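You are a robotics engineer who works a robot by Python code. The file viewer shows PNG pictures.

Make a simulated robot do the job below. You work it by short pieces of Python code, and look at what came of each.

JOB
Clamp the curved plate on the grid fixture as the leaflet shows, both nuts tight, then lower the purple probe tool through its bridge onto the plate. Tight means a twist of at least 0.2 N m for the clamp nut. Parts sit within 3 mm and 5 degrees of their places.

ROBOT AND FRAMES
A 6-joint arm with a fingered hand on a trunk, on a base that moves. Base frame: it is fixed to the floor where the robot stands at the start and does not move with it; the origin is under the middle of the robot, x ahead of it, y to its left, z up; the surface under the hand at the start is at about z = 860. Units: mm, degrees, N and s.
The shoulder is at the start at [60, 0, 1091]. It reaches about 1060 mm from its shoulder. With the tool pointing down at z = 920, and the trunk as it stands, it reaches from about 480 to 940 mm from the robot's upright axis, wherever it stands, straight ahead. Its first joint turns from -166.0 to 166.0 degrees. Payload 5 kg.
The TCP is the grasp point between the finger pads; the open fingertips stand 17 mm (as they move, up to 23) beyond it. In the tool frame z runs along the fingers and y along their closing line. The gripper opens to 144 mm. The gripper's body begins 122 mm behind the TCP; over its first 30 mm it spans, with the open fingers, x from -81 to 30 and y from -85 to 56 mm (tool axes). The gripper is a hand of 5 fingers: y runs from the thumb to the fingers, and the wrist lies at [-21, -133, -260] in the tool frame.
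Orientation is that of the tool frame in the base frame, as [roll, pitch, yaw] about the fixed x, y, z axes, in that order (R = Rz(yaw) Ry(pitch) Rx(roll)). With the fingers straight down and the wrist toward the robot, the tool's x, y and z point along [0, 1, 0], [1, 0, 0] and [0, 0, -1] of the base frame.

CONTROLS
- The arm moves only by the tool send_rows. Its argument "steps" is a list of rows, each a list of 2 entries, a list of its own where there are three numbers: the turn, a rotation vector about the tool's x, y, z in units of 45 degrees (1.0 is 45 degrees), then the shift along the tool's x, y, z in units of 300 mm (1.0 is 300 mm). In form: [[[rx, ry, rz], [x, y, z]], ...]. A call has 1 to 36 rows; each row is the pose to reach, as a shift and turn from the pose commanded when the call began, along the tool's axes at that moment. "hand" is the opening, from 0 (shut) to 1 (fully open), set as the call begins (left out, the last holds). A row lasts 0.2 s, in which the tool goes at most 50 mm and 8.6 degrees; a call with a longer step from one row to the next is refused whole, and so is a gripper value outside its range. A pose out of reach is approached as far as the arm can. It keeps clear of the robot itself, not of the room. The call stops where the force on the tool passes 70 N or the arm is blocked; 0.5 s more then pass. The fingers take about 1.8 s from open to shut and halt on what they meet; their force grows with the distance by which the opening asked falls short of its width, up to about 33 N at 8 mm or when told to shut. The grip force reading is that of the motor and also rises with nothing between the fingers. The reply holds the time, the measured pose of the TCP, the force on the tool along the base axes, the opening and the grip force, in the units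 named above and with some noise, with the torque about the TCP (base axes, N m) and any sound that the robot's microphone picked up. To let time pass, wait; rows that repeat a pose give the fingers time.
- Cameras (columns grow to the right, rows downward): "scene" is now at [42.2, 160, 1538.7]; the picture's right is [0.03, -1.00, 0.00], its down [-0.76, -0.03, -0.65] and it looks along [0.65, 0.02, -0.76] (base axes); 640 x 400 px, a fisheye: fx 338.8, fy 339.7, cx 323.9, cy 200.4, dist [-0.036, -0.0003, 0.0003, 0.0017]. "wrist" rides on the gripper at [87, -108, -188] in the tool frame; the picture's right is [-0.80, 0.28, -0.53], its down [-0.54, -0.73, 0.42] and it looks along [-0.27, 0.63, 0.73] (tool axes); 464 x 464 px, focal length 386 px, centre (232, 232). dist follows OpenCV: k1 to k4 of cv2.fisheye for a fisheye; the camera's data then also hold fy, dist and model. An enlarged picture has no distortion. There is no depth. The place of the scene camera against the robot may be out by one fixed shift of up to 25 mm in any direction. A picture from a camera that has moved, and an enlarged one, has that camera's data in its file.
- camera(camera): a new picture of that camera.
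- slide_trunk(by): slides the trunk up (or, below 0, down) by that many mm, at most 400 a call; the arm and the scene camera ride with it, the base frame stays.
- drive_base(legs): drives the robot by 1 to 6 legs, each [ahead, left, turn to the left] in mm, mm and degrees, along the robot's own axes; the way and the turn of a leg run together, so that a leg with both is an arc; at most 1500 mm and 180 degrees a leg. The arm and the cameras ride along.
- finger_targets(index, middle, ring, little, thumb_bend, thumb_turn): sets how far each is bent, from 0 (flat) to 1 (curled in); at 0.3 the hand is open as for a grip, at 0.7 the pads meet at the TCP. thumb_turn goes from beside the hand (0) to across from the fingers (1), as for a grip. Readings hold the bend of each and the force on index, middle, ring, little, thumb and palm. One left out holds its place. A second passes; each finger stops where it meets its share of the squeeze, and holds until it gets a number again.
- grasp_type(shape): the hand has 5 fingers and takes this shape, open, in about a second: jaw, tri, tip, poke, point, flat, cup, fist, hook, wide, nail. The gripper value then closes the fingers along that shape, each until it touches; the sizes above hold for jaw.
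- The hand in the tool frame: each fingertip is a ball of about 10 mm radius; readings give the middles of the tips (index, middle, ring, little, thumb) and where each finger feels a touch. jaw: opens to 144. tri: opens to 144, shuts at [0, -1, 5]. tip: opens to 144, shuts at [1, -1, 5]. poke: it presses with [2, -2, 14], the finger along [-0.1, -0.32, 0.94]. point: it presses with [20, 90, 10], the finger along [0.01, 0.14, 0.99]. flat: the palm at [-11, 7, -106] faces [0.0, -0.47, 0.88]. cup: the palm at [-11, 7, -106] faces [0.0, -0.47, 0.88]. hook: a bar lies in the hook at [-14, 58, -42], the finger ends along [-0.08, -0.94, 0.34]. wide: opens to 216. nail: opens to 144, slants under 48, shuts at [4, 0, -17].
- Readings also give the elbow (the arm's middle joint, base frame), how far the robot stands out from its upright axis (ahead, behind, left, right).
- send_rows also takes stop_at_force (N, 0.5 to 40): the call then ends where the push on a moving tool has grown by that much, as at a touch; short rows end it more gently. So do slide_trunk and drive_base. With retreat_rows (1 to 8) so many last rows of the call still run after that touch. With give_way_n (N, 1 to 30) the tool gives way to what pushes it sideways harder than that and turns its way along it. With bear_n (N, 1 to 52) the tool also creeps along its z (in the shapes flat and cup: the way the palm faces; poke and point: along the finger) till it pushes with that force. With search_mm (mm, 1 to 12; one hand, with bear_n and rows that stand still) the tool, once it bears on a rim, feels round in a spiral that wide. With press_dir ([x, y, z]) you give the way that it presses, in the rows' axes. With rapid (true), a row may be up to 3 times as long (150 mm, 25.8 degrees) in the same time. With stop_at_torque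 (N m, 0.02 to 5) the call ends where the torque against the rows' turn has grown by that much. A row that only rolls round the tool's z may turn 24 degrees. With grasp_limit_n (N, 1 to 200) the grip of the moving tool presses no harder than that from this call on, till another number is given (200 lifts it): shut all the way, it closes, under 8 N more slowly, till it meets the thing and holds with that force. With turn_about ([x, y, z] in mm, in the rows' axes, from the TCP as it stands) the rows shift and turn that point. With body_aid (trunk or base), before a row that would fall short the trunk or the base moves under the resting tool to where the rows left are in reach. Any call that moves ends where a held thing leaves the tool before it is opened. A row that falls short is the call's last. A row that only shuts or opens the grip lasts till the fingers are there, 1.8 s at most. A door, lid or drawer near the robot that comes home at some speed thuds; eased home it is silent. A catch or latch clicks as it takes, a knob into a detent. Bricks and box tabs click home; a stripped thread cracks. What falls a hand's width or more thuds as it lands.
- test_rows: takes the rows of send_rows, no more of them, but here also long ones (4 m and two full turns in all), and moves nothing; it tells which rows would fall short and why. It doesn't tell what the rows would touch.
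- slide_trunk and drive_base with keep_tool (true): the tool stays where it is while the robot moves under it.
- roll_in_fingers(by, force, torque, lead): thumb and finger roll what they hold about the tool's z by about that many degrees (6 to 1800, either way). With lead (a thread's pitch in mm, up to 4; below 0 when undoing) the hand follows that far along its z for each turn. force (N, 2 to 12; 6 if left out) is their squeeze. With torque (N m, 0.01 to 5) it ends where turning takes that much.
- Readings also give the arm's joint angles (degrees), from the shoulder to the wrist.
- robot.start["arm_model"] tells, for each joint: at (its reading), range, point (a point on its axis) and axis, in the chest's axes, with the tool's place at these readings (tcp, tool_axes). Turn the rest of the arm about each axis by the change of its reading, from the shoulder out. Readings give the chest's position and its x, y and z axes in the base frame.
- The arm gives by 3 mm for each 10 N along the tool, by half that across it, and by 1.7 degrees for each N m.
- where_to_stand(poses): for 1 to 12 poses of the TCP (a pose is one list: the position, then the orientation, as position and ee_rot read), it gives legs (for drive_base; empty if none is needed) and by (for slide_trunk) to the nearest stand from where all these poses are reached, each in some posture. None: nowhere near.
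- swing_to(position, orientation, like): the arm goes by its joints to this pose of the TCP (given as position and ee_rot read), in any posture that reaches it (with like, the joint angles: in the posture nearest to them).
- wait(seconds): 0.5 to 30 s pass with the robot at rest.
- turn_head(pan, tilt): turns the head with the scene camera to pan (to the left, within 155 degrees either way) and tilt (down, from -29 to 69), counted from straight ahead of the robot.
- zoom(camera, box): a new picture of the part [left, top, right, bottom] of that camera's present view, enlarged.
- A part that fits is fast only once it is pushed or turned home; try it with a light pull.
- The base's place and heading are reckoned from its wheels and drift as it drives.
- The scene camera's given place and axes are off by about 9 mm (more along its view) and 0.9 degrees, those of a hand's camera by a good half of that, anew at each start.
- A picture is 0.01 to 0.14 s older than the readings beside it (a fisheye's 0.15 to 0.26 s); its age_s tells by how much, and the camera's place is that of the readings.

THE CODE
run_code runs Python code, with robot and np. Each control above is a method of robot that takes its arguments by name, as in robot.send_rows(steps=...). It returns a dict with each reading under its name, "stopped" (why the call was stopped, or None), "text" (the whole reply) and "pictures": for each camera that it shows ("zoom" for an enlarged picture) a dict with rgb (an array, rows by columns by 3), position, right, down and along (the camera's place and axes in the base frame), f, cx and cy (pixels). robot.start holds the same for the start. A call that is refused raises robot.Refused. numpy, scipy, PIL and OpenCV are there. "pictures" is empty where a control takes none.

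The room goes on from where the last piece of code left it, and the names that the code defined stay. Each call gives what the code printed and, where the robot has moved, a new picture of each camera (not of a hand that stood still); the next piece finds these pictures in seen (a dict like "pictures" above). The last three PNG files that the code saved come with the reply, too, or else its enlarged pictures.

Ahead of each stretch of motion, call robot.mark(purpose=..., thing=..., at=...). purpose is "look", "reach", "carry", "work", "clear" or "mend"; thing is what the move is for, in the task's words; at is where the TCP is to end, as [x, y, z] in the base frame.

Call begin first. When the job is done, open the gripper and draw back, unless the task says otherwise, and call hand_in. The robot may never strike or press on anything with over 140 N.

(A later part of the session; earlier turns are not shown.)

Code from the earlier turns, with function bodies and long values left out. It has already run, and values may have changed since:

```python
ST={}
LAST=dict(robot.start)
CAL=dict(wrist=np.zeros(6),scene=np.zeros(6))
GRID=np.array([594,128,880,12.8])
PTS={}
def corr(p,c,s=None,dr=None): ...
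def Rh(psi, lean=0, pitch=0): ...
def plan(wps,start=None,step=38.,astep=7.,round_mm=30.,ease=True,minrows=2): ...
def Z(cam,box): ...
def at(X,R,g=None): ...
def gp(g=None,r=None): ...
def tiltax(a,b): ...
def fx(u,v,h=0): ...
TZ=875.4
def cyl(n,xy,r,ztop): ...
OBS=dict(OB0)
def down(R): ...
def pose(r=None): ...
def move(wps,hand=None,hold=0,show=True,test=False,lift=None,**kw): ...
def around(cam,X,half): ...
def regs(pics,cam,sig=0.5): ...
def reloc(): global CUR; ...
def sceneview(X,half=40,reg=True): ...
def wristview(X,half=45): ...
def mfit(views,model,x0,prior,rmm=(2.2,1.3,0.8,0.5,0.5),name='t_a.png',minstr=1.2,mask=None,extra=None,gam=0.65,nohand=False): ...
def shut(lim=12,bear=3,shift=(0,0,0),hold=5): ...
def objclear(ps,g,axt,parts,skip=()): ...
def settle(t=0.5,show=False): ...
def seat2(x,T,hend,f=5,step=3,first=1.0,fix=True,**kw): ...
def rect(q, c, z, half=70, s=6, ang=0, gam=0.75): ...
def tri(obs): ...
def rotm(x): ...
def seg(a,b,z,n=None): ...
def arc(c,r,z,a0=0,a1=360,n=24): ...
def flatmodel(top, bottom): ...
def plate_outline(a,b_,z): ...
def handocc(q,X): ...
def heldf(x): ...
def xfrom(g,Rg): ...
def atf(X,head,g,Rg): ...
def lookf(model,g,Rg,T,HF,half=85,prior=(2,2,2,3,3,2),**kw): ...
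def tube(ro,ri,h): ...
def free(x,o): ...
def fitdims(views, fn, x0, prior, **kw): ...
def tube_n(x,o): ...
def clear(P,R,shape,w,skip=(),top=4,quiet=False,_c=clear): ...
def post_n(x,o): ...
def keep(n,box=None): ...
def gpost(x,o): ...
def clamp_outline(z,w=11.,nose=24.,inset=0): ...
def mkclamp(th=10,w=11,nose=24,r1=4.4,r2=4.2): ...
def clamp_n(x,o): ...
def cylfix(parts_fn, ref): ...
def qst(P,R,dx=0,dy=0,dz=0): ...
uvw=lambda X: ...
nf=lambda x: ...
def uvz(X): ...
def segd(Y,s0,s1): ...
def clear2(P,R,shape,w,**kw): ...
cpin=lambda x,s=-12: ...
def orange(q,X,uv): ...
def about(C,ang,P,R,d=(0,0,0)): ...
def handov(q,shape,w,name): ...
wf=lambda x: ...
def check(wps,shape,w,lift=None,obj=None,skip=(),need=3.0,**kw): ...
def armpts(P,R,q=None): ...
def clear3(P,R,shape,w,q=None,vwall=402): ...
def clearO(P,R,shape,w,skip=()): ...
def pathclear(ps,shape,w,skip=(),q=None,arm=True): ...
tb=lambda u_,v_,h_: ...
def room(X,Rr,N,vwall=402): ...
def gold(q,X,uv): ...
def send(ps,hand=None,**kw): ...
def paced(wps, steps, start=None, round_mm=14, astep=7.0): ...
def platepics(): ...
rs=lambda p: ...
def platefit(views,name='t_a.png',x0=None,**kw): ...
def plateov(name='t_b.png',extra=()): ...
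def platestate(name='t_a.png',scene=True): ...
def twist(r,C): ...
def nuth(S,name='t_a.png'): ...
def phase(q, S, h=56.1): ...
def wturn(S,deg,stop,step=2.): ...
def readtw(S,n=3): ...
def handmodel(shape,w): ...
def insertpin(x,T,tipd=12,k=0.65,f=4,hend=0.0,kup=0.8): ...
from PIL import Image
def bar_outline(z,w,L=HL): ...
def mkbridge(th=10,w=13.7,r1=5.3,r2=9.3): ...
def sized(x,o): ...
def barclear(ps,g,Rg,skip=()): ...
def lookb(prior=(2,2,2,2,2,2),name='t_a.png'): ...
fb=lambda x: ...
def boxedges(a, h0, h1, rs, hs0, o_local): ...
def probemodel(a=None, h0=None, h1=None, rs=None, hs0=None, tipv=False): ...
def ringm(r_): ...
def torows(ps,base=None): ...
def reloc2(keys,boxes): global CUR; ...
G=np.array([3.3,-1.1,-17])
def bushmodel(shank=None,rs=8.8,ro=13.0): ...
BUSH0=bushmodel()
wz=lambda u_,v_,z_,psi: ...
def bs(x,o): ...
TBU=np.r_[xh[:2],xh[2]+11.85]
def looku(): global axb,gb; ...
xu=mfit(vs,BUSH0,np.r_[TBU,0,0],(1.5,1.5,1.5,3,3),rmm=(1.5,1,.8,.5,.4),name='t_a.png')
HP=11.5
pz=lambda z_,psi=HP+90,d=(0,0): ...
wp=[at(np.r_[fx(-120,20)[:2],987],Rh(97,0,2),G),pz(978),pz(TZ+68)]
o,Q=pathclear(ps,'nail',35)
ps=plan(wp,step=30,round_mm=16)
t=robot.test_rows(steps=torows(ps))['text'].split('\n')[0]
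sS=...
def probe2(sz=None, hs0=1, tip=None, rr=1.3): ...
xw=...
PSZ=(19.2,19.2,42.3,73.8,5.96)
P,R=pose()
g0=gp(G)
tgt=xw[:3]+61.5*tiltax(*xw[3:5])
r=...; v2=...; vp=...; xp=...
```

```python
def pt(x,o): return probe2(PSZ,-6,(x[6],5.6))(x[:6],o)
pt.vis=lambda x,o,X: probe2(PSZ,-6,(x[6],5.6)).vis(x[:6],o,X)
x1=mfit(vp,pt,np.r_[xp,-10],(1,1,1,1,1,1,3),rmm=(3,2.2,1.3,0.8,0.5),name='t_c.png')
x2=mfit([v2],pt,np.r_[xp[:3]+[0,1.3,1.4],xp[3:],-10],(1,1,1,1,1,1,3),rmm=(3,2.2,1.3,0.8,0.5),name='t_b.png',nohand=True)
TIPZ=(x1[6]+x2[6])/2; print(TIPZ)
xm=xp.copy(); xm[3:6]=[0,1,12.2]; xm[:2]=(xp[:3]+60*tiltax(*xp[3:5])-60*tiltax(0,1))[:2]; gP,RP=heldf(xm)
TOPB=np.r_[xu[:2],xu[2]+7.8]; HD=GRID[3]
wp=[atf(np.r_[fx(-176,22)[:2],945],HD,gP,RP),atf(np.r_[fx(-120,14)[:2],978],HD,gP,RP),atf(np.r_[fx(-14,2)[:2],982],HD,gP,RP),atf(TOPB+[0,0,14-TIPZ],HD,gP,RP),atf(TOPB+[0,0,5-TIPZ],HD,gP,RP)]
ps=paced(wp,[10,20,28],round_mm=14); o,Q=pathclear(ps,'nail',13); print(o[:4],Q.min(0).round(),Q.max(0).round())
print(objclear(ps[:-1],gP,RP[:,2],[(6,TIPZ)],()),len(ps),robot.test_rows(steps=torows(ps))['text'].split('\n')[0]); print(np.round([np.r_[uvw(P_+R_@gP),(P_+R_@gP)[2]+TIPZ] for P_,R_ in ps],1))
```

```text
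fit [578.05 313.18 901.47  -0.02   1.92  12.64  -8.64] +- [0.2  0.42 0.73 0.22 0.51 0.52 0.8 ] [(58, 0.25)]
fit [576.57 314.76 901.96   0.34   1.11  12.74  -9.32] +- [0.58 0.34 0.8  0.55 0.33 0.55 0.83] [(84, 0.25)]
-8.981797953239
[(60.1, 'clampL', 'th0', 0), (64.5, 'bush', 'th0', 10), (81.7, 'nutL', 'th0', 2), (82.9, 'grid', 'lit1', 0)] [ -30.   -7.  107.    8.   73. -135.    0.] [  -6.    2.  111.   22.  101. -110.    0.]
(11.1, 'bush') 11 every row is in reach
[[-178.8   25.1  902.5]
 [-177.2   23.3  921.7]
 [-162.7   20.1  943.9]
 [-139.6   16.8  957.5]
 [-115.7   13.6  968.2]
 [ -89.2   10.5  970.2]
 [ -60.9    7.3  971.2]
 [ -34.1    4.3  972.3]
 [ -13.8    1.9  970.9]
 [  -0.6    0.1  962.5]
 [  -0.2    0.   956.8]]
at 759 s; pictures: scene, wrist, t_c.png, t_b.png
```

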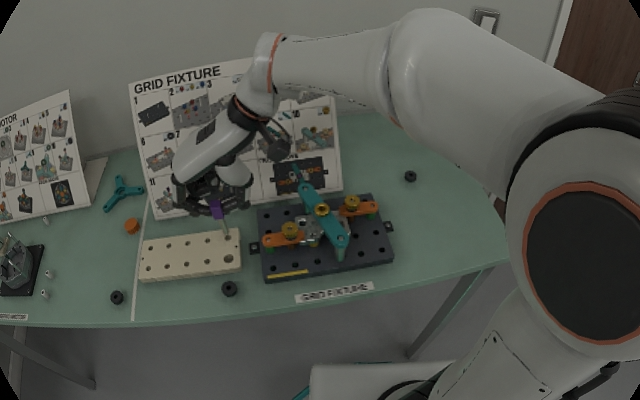

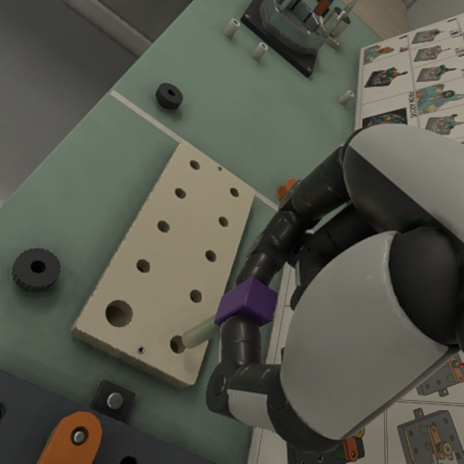

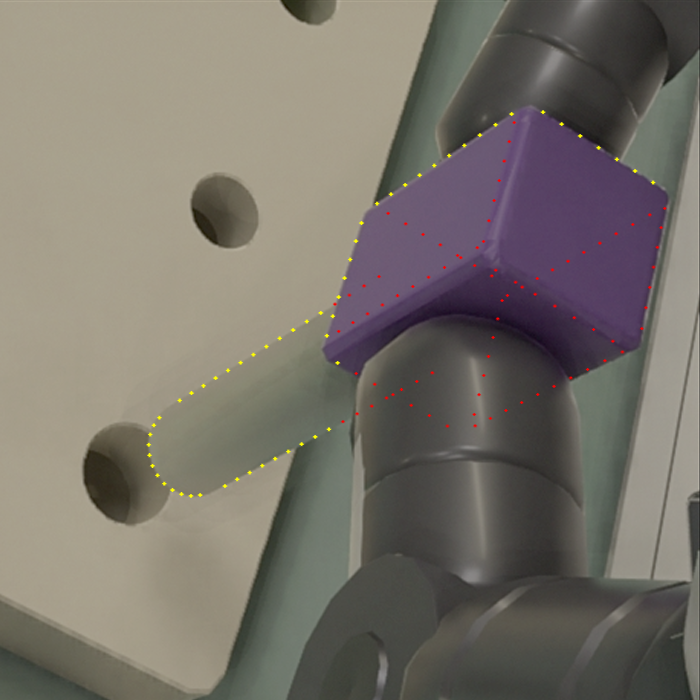

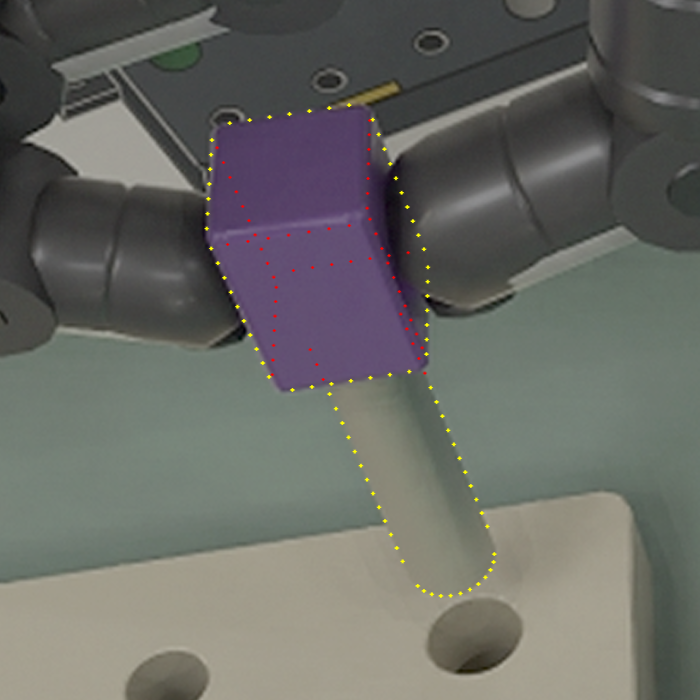

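```python
wp[-1]=atf(TOPB+[0,0,6-TIPZ],HD,gP,RP); wp[-2]=atf(TOPB+[0,0,15-TIPZ],HD,gP,RP)
ps=paced(wp,[8,16,24],round_mm=14); r=send(ps); settle()
PRT=probe2(PSZ,-6,(TIPZ,5.6))
def lookp(model=None,prior=(2,2,2,2,2,2)):
    global gP,RP
    reloc(); x0=xfrom(gP,RP); c_=x0[:3]+30*rotm(x0)[:,2]; vs=[wristview(c_,70),sceneview(c_-[0,0,25],80)]
    x=mfit(vs,model or PRT,x0,prior,rmm=(2.2,1.5,1,.7,.5),name='t_a.png'); gP,RP=heldf(x)
    print('tip-T',x[:3]+TIPZ*rotm(x)[:,2]-TOPB,'tilt',x[3:5],'head',x[5]-HD,'in tool',gP); return x,vs
x,vs=lookp()
xu2=mfit([wristview(TBU,50),vs[1]],BUSH0,np.r_[xu[:3],0,0],(1,1,1,.3,.3),rmm=(1,.8,.5,.4),name='t_b.png'); print(xu2[:3]-xu[:3])
```

```text
t 762.2 pos [594.4, 134.5, 1010.3] F [0.8, 0.4, -0.6] T [0.0, 0.02, -0.03] w 12.4 gf 14.1 ff [11.9, 0.0, 0.0, 0.0, 11.9, 0.1]
   | touch: [[4.8, 6.8, -15.6], -, -, -, [3.7, -12.1, -15.8]]
   rows 13 miss [-0.61 -0.42 -0.2 ] [-0.02  0.15  0.04] q [-5.6, -7.1, 0.0, 111.0, 8.5, 100.7, -135.2]
wrist holes 5 shot [-0.75  0.8  -0.23  0.06  0.08  0.04] rms 0.11
  tool moved by [-1.1   1.05 -0.16]
scene holes 8 shot [-0.33  0.56  0.29  0.09  0.03  0.05] rms 0.12
fit [589.06 132.84 967.75   0.99  -0.16  12.08] +- [0.06 0.08 0.11 0.08 0.09 0.47] [(59, 0.27), (80, 0.48)]
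tip-T [-4.19 -0.92  6.96] tilt [ 0.99 -0.16] head -0.9327445607107627 in tool [ 4.94 -3.87 42.56]
fit [592.48 133.56 944.6    0.16   0.19] +- [0.05 0.07 0.13 0.24 0.25] [(70, 0.27), (73, 0.25)]
[-0.62 -0.22  0.6 ]
at 763 s; pictures: scene, wrist, t_a.png, t_b.png
```

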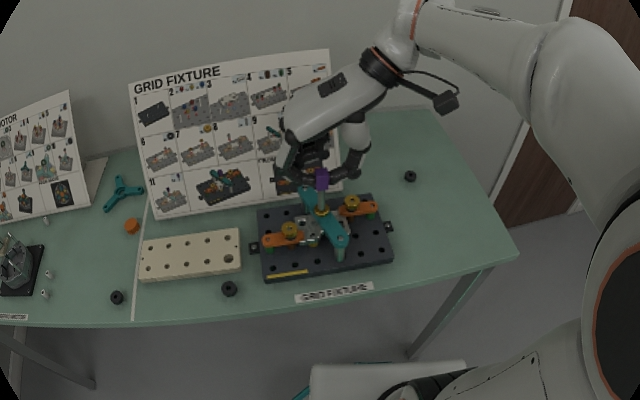

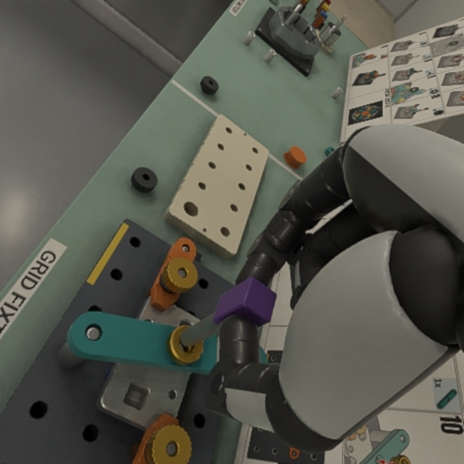

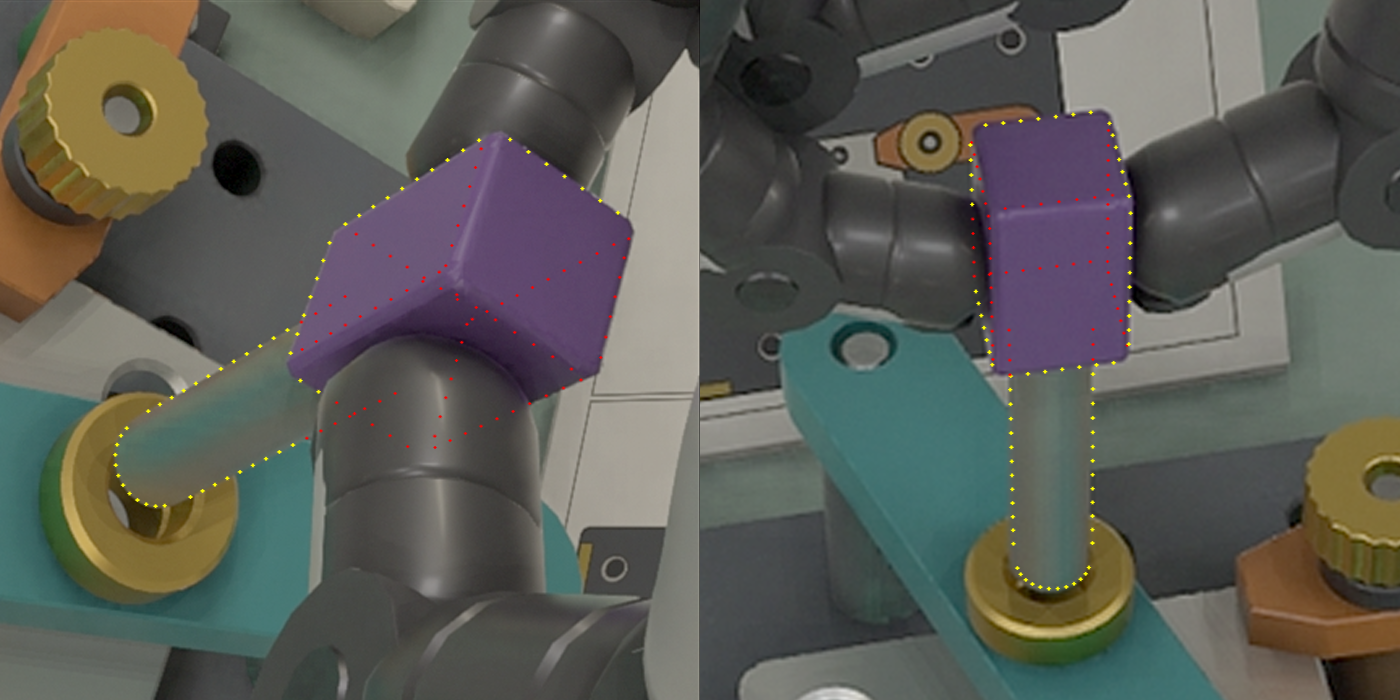

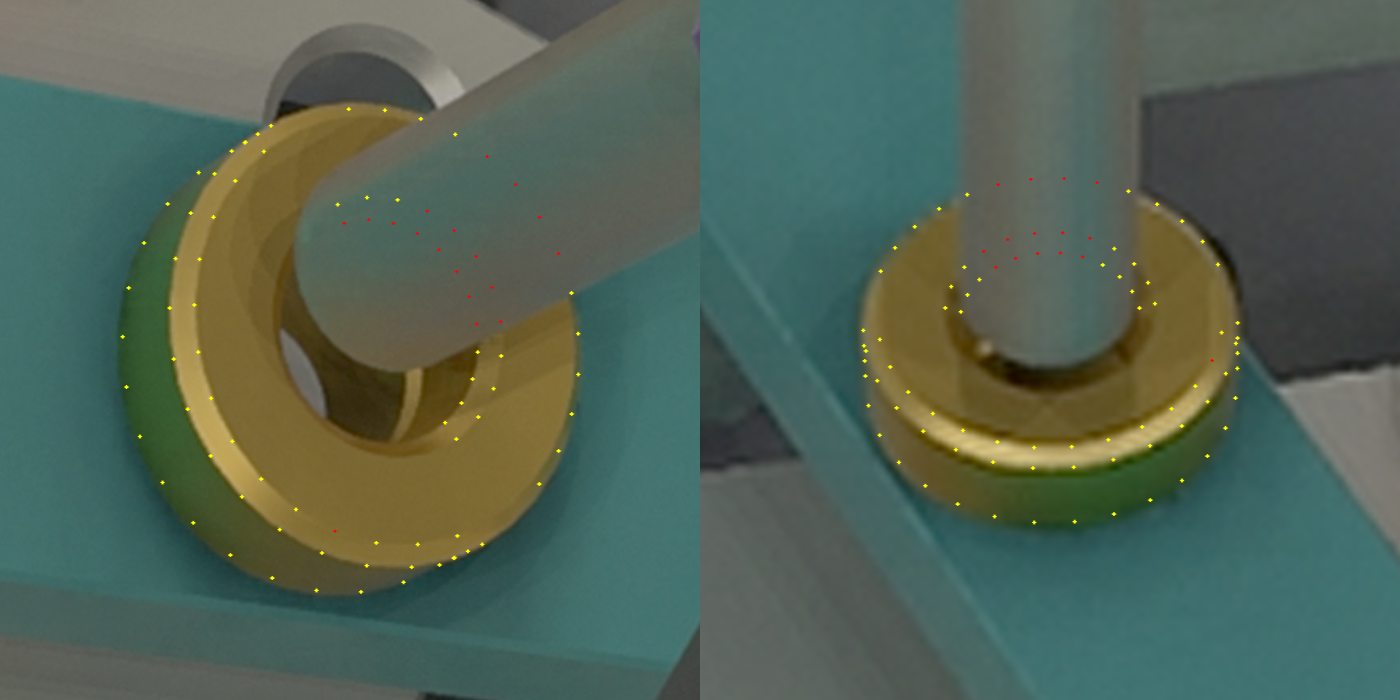

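```python
TOPB=np.r_[(xu2[:3]*0.6+xu[:3]*0.4)+[0,0,7.9]]
tipw=x[:3]+TIPZ*rotm(x)[:,2]; P,R=pose(); gt=R.T@(tipw-P); xy=tipw[:2]+0.78*(TOPB[:2]-tipw[:2])
r=move([atf(np.r_[xy,TOPB[2]+3.2],HD,gt,RP)],step=2,astep=0.6); settle()
x,vs=lookp(prior=(2,2,2,1,1,1))
```

```text
t 764.2 pos [596.9, 134.7, 1007.5] F [-0.3, 0.1, -0.6] T [0.02, 0.0, 0.02] w 12.1 gf 14.4 ff [12.5, 0.0, 0.0, 0.0, 12.6, 0.1]
   | touch: [[4.0, 7.3, -15.1], -, -, -, [2.9, -12.0, -16.8]]
   rows 5 miss [ 0.67 -0.91  0.15] [ 0.04 -0.1  -0.05] q [-5.9, -7.2, 0.0, 111.2, 8.7, 99.8, -136.0]
wrist holes 3 shot [-0.13  0.58  0.18  0.08  0.02 -0.  ] rms 0.17
  tool moved by [-0.17  0.84  0.36]
scene holes 8 shot [-0.3   0.54  0.29  0.1   0.03  0.06] rms 0.1
fit [593.44 133.52 964.3   -0.33  -0.01  13.64] +- [0.06 0.08 0.12 0.08 0.09 0.48] [(58, 0.26), (74, 0.44)]
tip-T [ 0.76 -0.13  3.06] tilt [-0.33 -0.01] head 0.6303728273899196 in tool [ 4.28 -3.54 43.24]
at 765 s; pictures: scene, wrist, t_a.png
```

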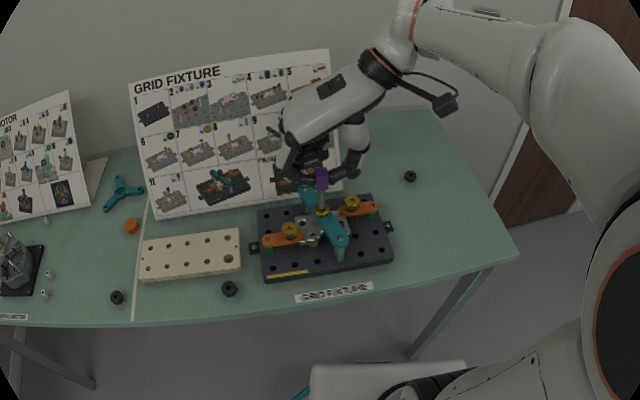

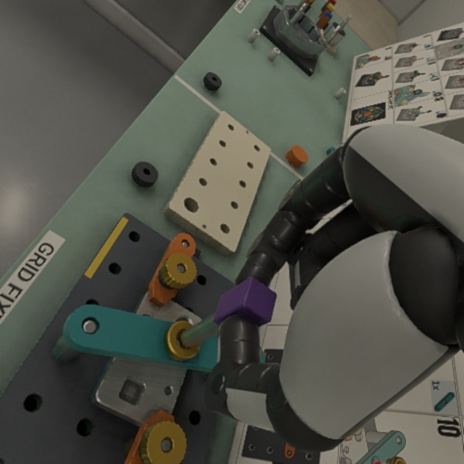

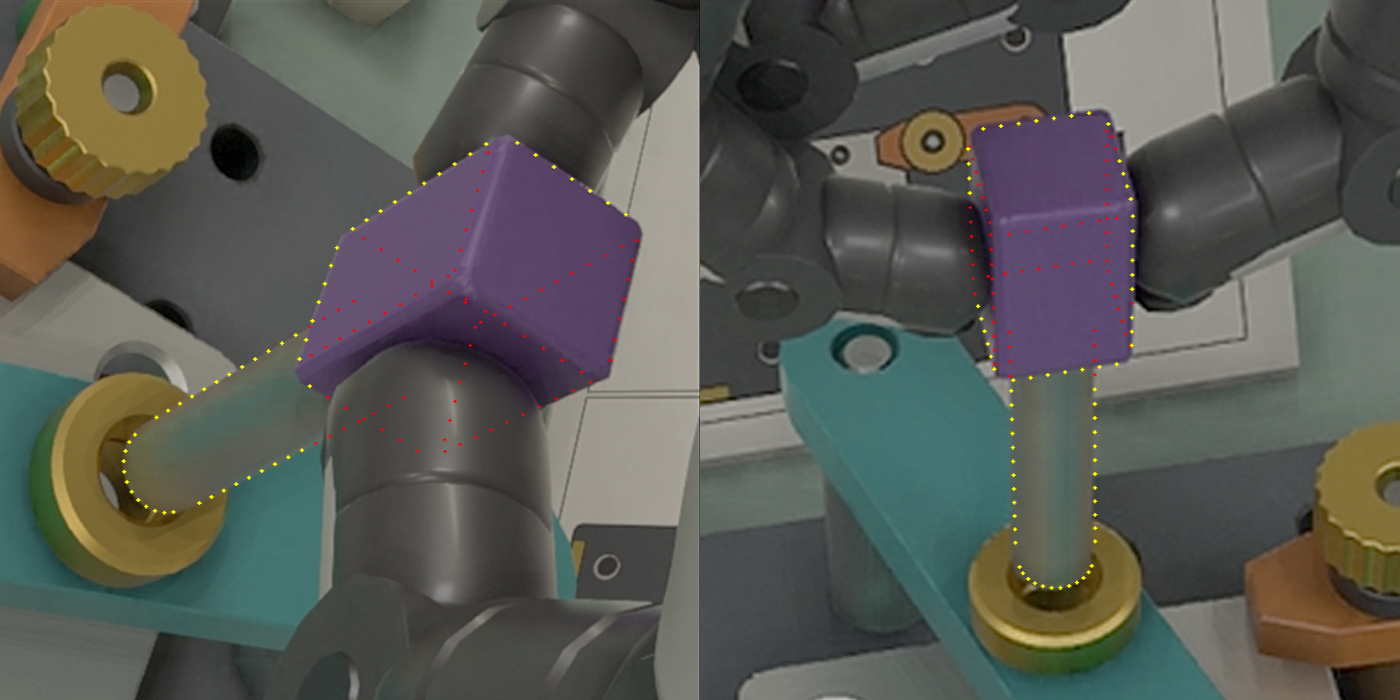

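```python
tipw=x[:3]+TIPZ*rotm(x)[:,2]; P,R=pose(); gt=R.T@(tipw-P); xy=tipw[:2]+0.6*(TOPB[:2]-tipw[:2])
robot.mark(purpose='work',thing='purple probe tool',at=[float(P[0]),float(P[1]),float(P[2]-50)])
zs=tipw[2]-np.cumsum([1,1.5,2,2.5,3,4,5,5,5,5,4.5,4,3,2,1.5,1.2,1,1,1,1]); print(zs[-1]-GRID[2])
ps=[at(np.r_[xy,z_],R,gt) for z_ in zs]
r=send(ps,stop_at_force=3); settle(0.5,True)
x,vs=lookp(probe2((19.2,19.2,42.3,73.8,5.96),36)); print('tip above grid',(x[:3]+TIPZ*rotm(x)[:,2])[2]-GRID[2])
```

```text
21.58929556025919
t 768.3 pos [596.0, 134.9, 960.2] F [-0.2, 0.1, -0.3] T [0.01, 0.02, -0.01] w 11.5 gf 14.4 ff [10.8, 0.0, 0.1, 0.0, 11.0, 0.0]
   | touch: [[-1.4, 7.3, -7.5], -, -, -, [-1.8, -11.3, -7.2]]
   | stopped in row 16: the force on the tool changed by as much as was asked; the commanded pose now lies on the row's line, as far along as the tool got
   rows 20 miss [ 0.02 -1.12  6.67] [-0.16 -0.09 -0.03] q [-5.9, -5.6, 0.0, 116.5, 12.4, 92.8, -137.5]
t 768.9 pos [596.0, 134.9, 960.2] F [-0.2, -0.9, -0.7] T [-0.03, 0.0, -0.05] w 11.5 gf 14.1 ff [10.8, 0.1, 0.1, 0.0, 10.9, 0.0]
   | mean force: [0.13, -0.37, -0.57]
   | touch: [[-2.1, 6.9, -7.4], -, -, -, [-2.3, -12.5, -8.1]]
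wrist holes 3 shot [-0.27  0.34  0.05  0.03  0.03  0.02] rms 0.17
  tool moved by [-0.41  0.44  0.08]
scene holes 8 shot [-0.55  0.47  0.55  0.08  0.05  0.05] rms 0.15
fit [592.87 132.78 916.86  -0.8   -0.12  12.24] +- [0.3  0.51 0.13 0.32 0.45 0.52] [(25, 0.11), (39, 0.25)]
tip-T [  0.27  -0.85 -44.38] tilt [-0.8  -0.12] head -0.776146250612209 in tool [ 4.06 -3.63 43.24]
tip above grid 28.346586695989572
at 769 s; pictures: scene, wrist, t_a.png
```

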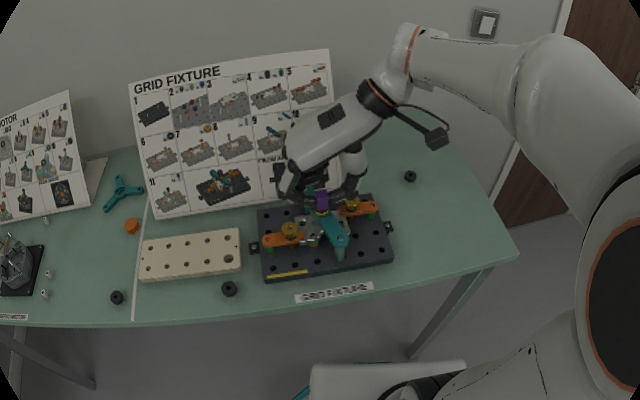

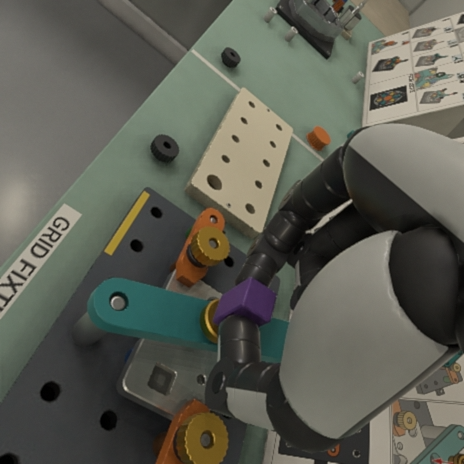

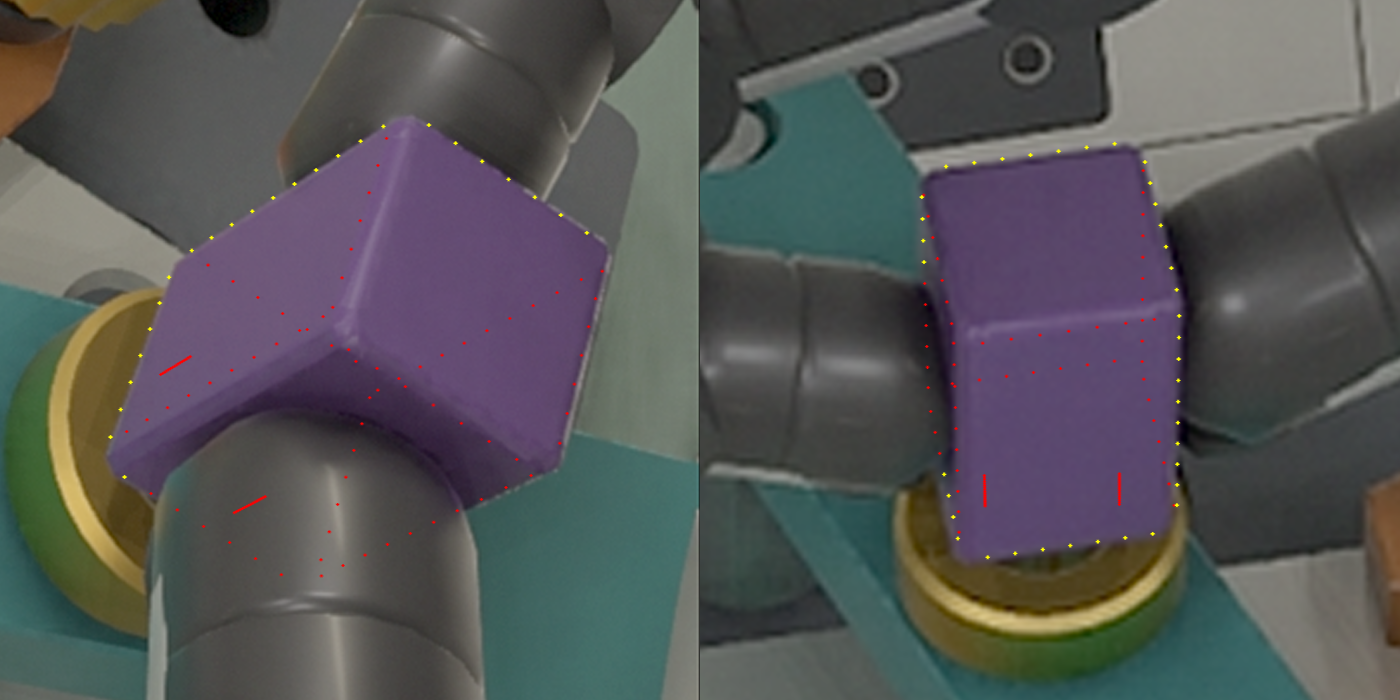

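```python
P,R=pose(); z0=LAST['position'][2]
r=move([(P,R)],minrows=2,hold=5,bear_n=4,press_dir=down(R)); print(r['position'][2]-z0)
x,vs=lookp(probe2((19.2,19.2,42.3,73.8,5.96),36)); print('tip above grid',(x[:3]+TIPZ*rotm(x)[:,2])[2]-GRID[2])
v_=sceneview(fx(0,0,40),30); im=(255*(v_['rgb']/255.)**0.6).astype(np.uint8); Image.fromarray(im).resize((1100,1100),Image.BICUBIC).save('t_b.png')
v_=wristview(fx(0,0,30),45); im=(255*(v_['rgb']/255.)**0.6).astype(np.uint8); Image.fromarray(im).resize((928,928),Image.BICUBIC).save('t_c.png')
```

```text
t 770.5 pos [595.4, 134.3, 958.1] F [-0.5, 0.5, 2.3] T [0.01, 0.02, 0.01] w 11.1 gf 14.5 ff [10.2, 0.0, 0.0, 0.0, 10.6, 0.0]
   | mean force: [0.47, 0.14, 2.35]
   | touch: [[-1.5, 8.1, -8.1], -, -, -, [-2.4, -10.9, -9.1]]
   rows 7 miss [-0.19 -1.04 -2.18] [-0.03 -0.03 -0.02] q [-6.0, -5.5, 0.0, 116.7, 12.6, 92.4, -137.4]
-2.1000000000000227
wrist holes 3 shot [ 0.11  0.98  0.35  0.11 -0.02 -0.02] rms 0.235
  tool moved by [0.21 1.33 0.64]
scene holes 8 shot [-0.53  0.56  0.45  0.08  0.05  0.06] rms 0.145
fit [592.64 132.86 917.23  -0.39   0.43  12.84] +- [0.31 0.53 0.13 0.32 0.47 0.53] [(24, 0.25), (39, 0.45)]
tip-T [ -0.03  -0.86 -44.01] tilt [-0.39  0.43] head -0.17307919208897538 in tool [ 4.35 -3.76 41.31]
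tip above grid 28.716398945277547
scene holes 2 shot [-0.13  0.42 -0.08  0.11  0.04  0.06] rms 0.02
at 770 s; pictures: scene, wrist, t_a.png, t_b.png, t_c.png
```

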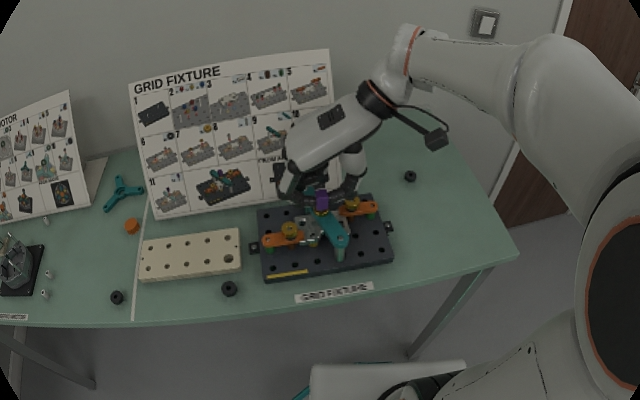

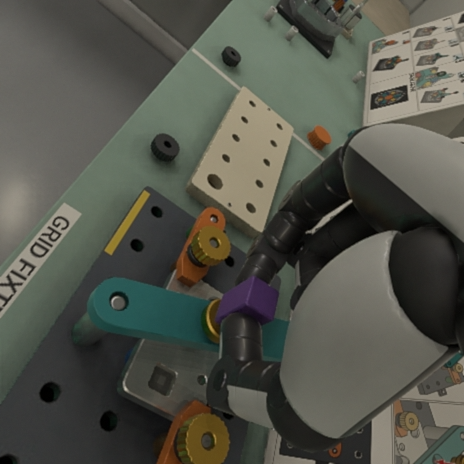

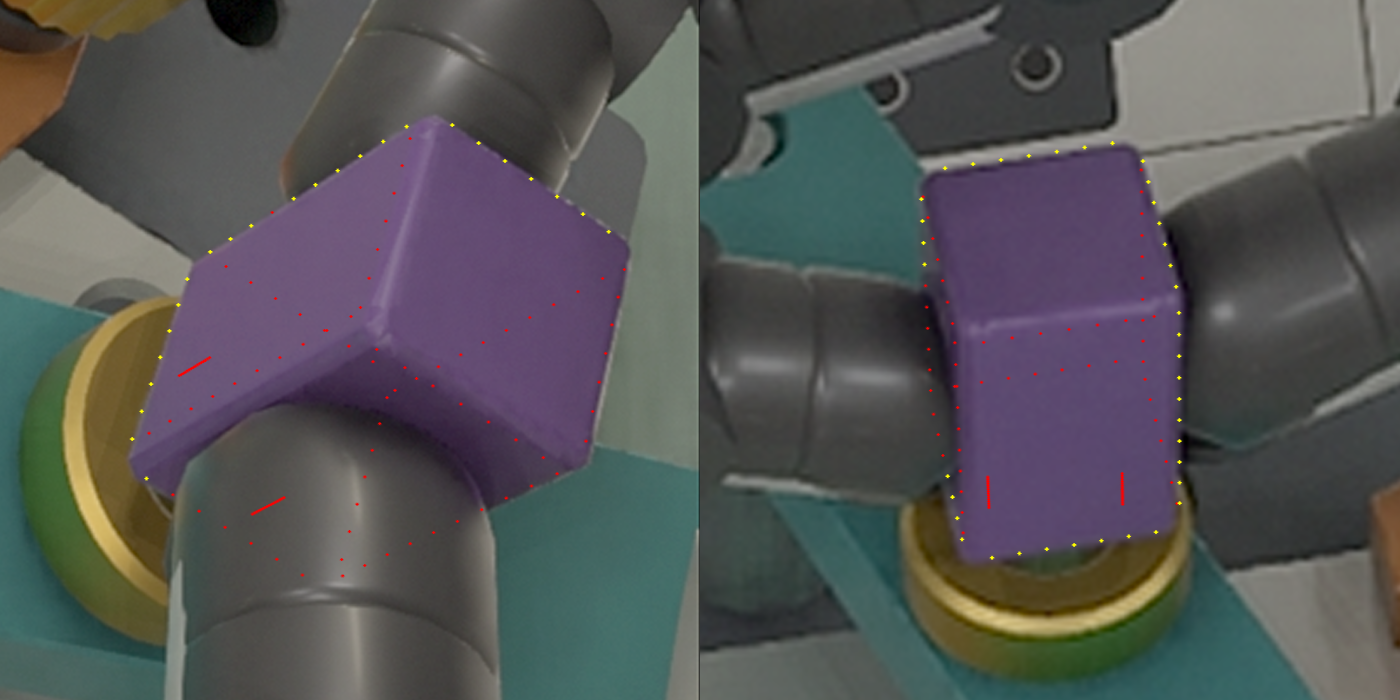

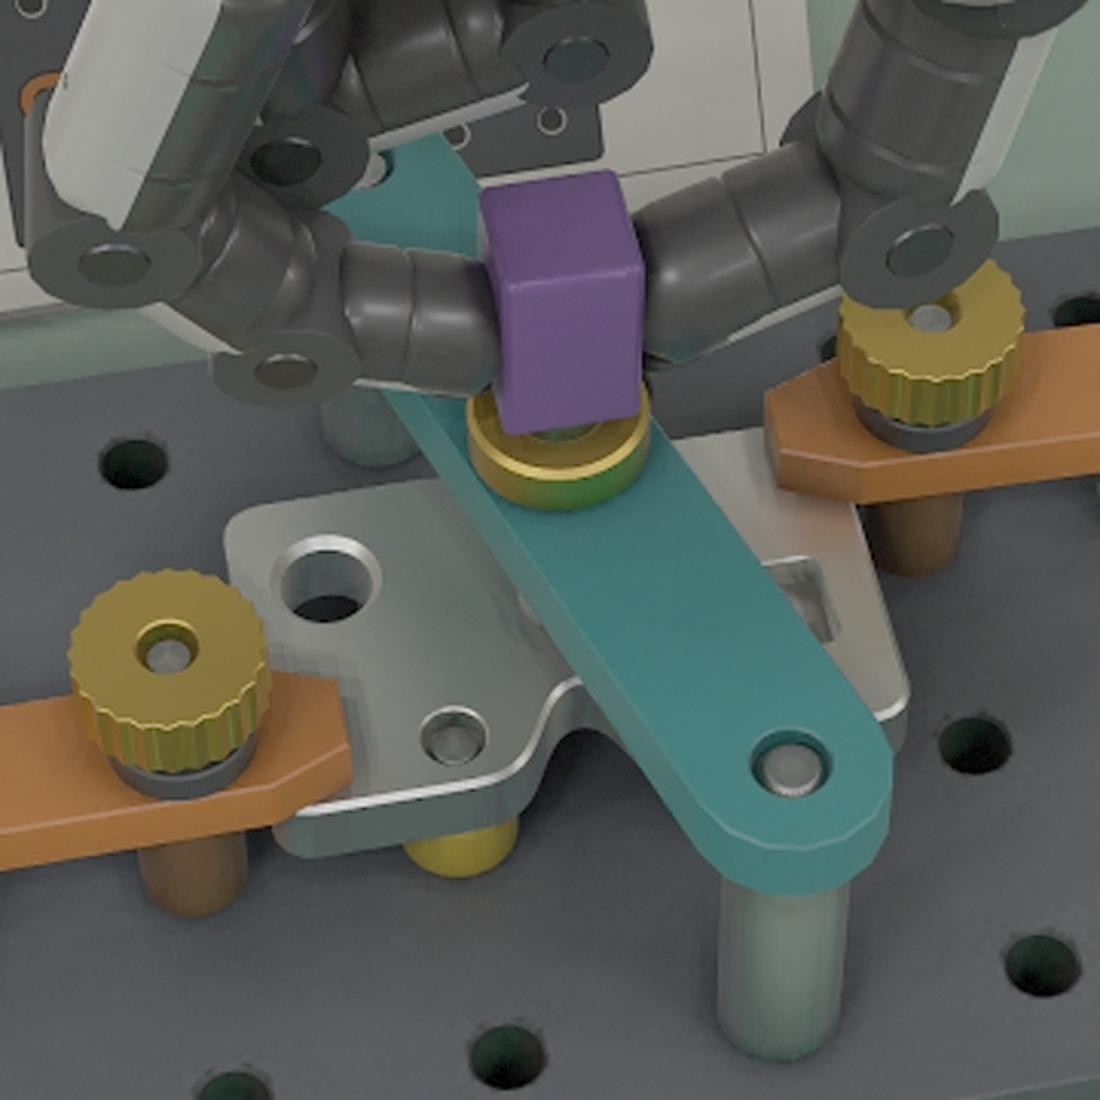

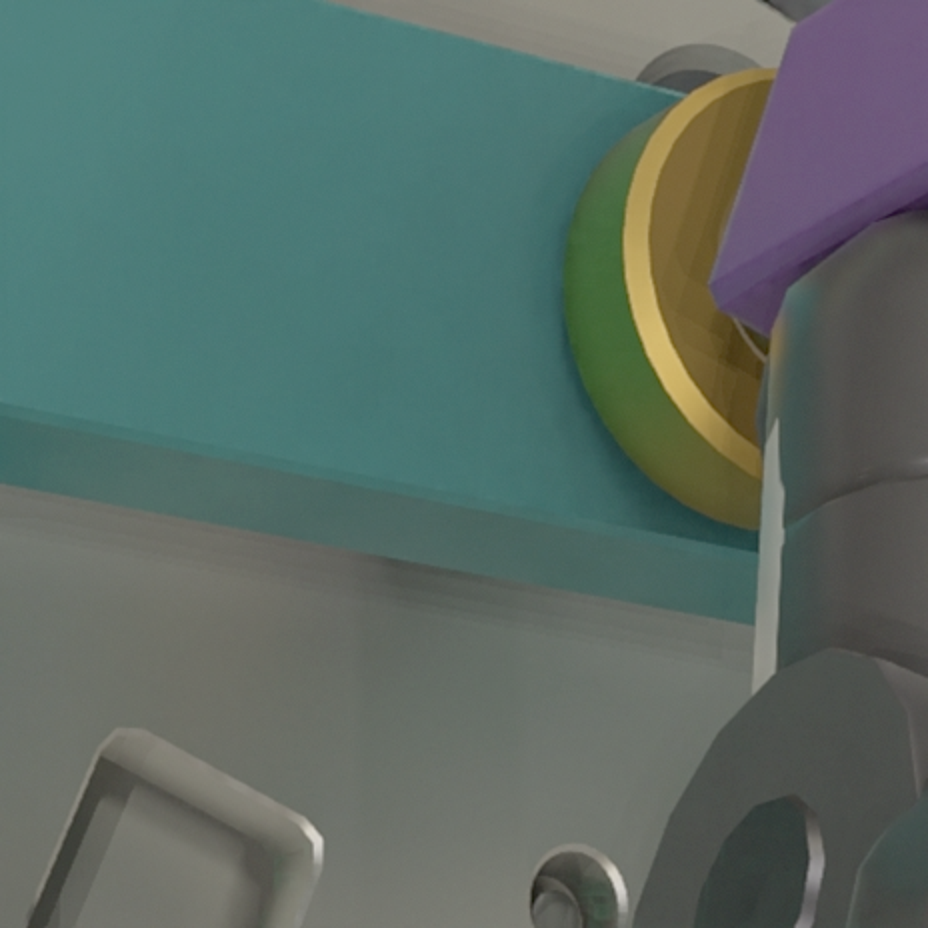

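```python
cyl('probe',TOPB,13,x[2]+74); P,R=pose()
fin=(np.array([600,-60,1030.]),Rh(92,0,2))
robot.mark(purpose='clear',thing='purple probe tool',at=[600,-60,1030])
r=move([],lift=[0,0,1.5,9,24,44,62],hand=0.25)
wp=[(pose()[0]+[2,-40,12],Rh(100,0,2)),fin]; ps=plan(wp,step=6,round_mm=25); print(pathclear(ps,'nail',35)[0][:3],pathclear(ps[8:],'nail',140,arm=False)[:3])
t=robot.test_rows(steps=torows(plan(wp,round_mm=25)))['text'].split('\n')[0]; print(t)
if t.startswith('every row'): r=move(wp,round_mm=25,hand=1.0)
```

```text
t 773.4 pos [596.0, 133.8, 1021.6] F [-0.1, 0.3, -1.1] T [-0.02, -0.04, 0.01] w 36.4 gf 0.1 ff [0.0, 0.0, 0.0, 0.0, 0.0, 0.1]
   rows 7 miss [ 0.2  -0.92  0.43] [ 0.   -0.03  0.01] q [-5.8, -7.7, 0.0, 110.1, 7.9, 101.4, -135.8]
[(39.5, 'probe', 'th0', 0), (132.3, 'nutR', 'idx0', 34), (141.3, 'grid', 'lit1', 0)] [(27.7, 'probe', 'idx0', 8), (150.2, 'grid', 'lit1', 0), (188.5, 'gridfoot', 'idx0', 0)]
every row is in reach
t 775.5 pos [601.0, -59.2, 1025.8] F [-1.0, 0.6, 0.1] T [0.0, -0.01, -0.04] w 132.4 gf 0.1 ff [0.0, 0.0, 0.0, 0.1, 0.0, 0.0]
   rows 8 miss [ 1.   0.8 -4.2] [ 0.2  -0.09  0.  ] q [22.7, -5.9, 0.0, 107.2, -4.8, 118.3, -156.6]
at 776 s; pictures: scene, wrist
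```

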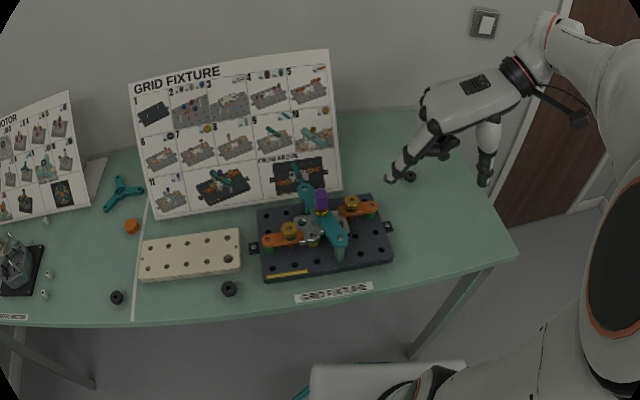

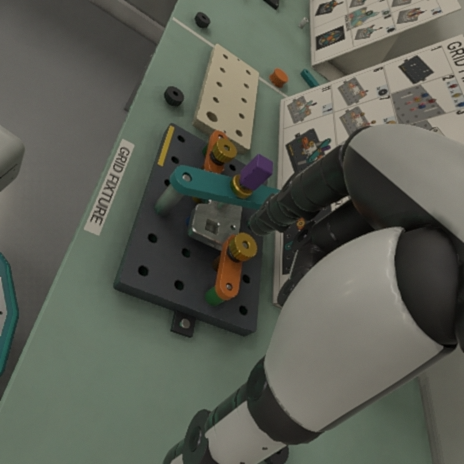

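```python
def save(q,name,n=1100,g=0.7,rot=0):
    im=(255*(q['rgb']/255.)**g).astype(np.uint8); im=Image.fromarray(im).resize((n,n),Image.BICUBIC)
    (im.rotate(rot,Image.BICUBIC) if rot else im).save(name)
save(Z('wrist',[185,145,285,245]),'t_a.png',rot=52)
save(Z('scene',[250,160,400,300]),'t_b.png',1280)
save(Z('scene',[185,150,335,215]),'t_c.png',1280)
```

```text
at 780 s; pictures: t_a.png, t_b.png, t_c.png
```

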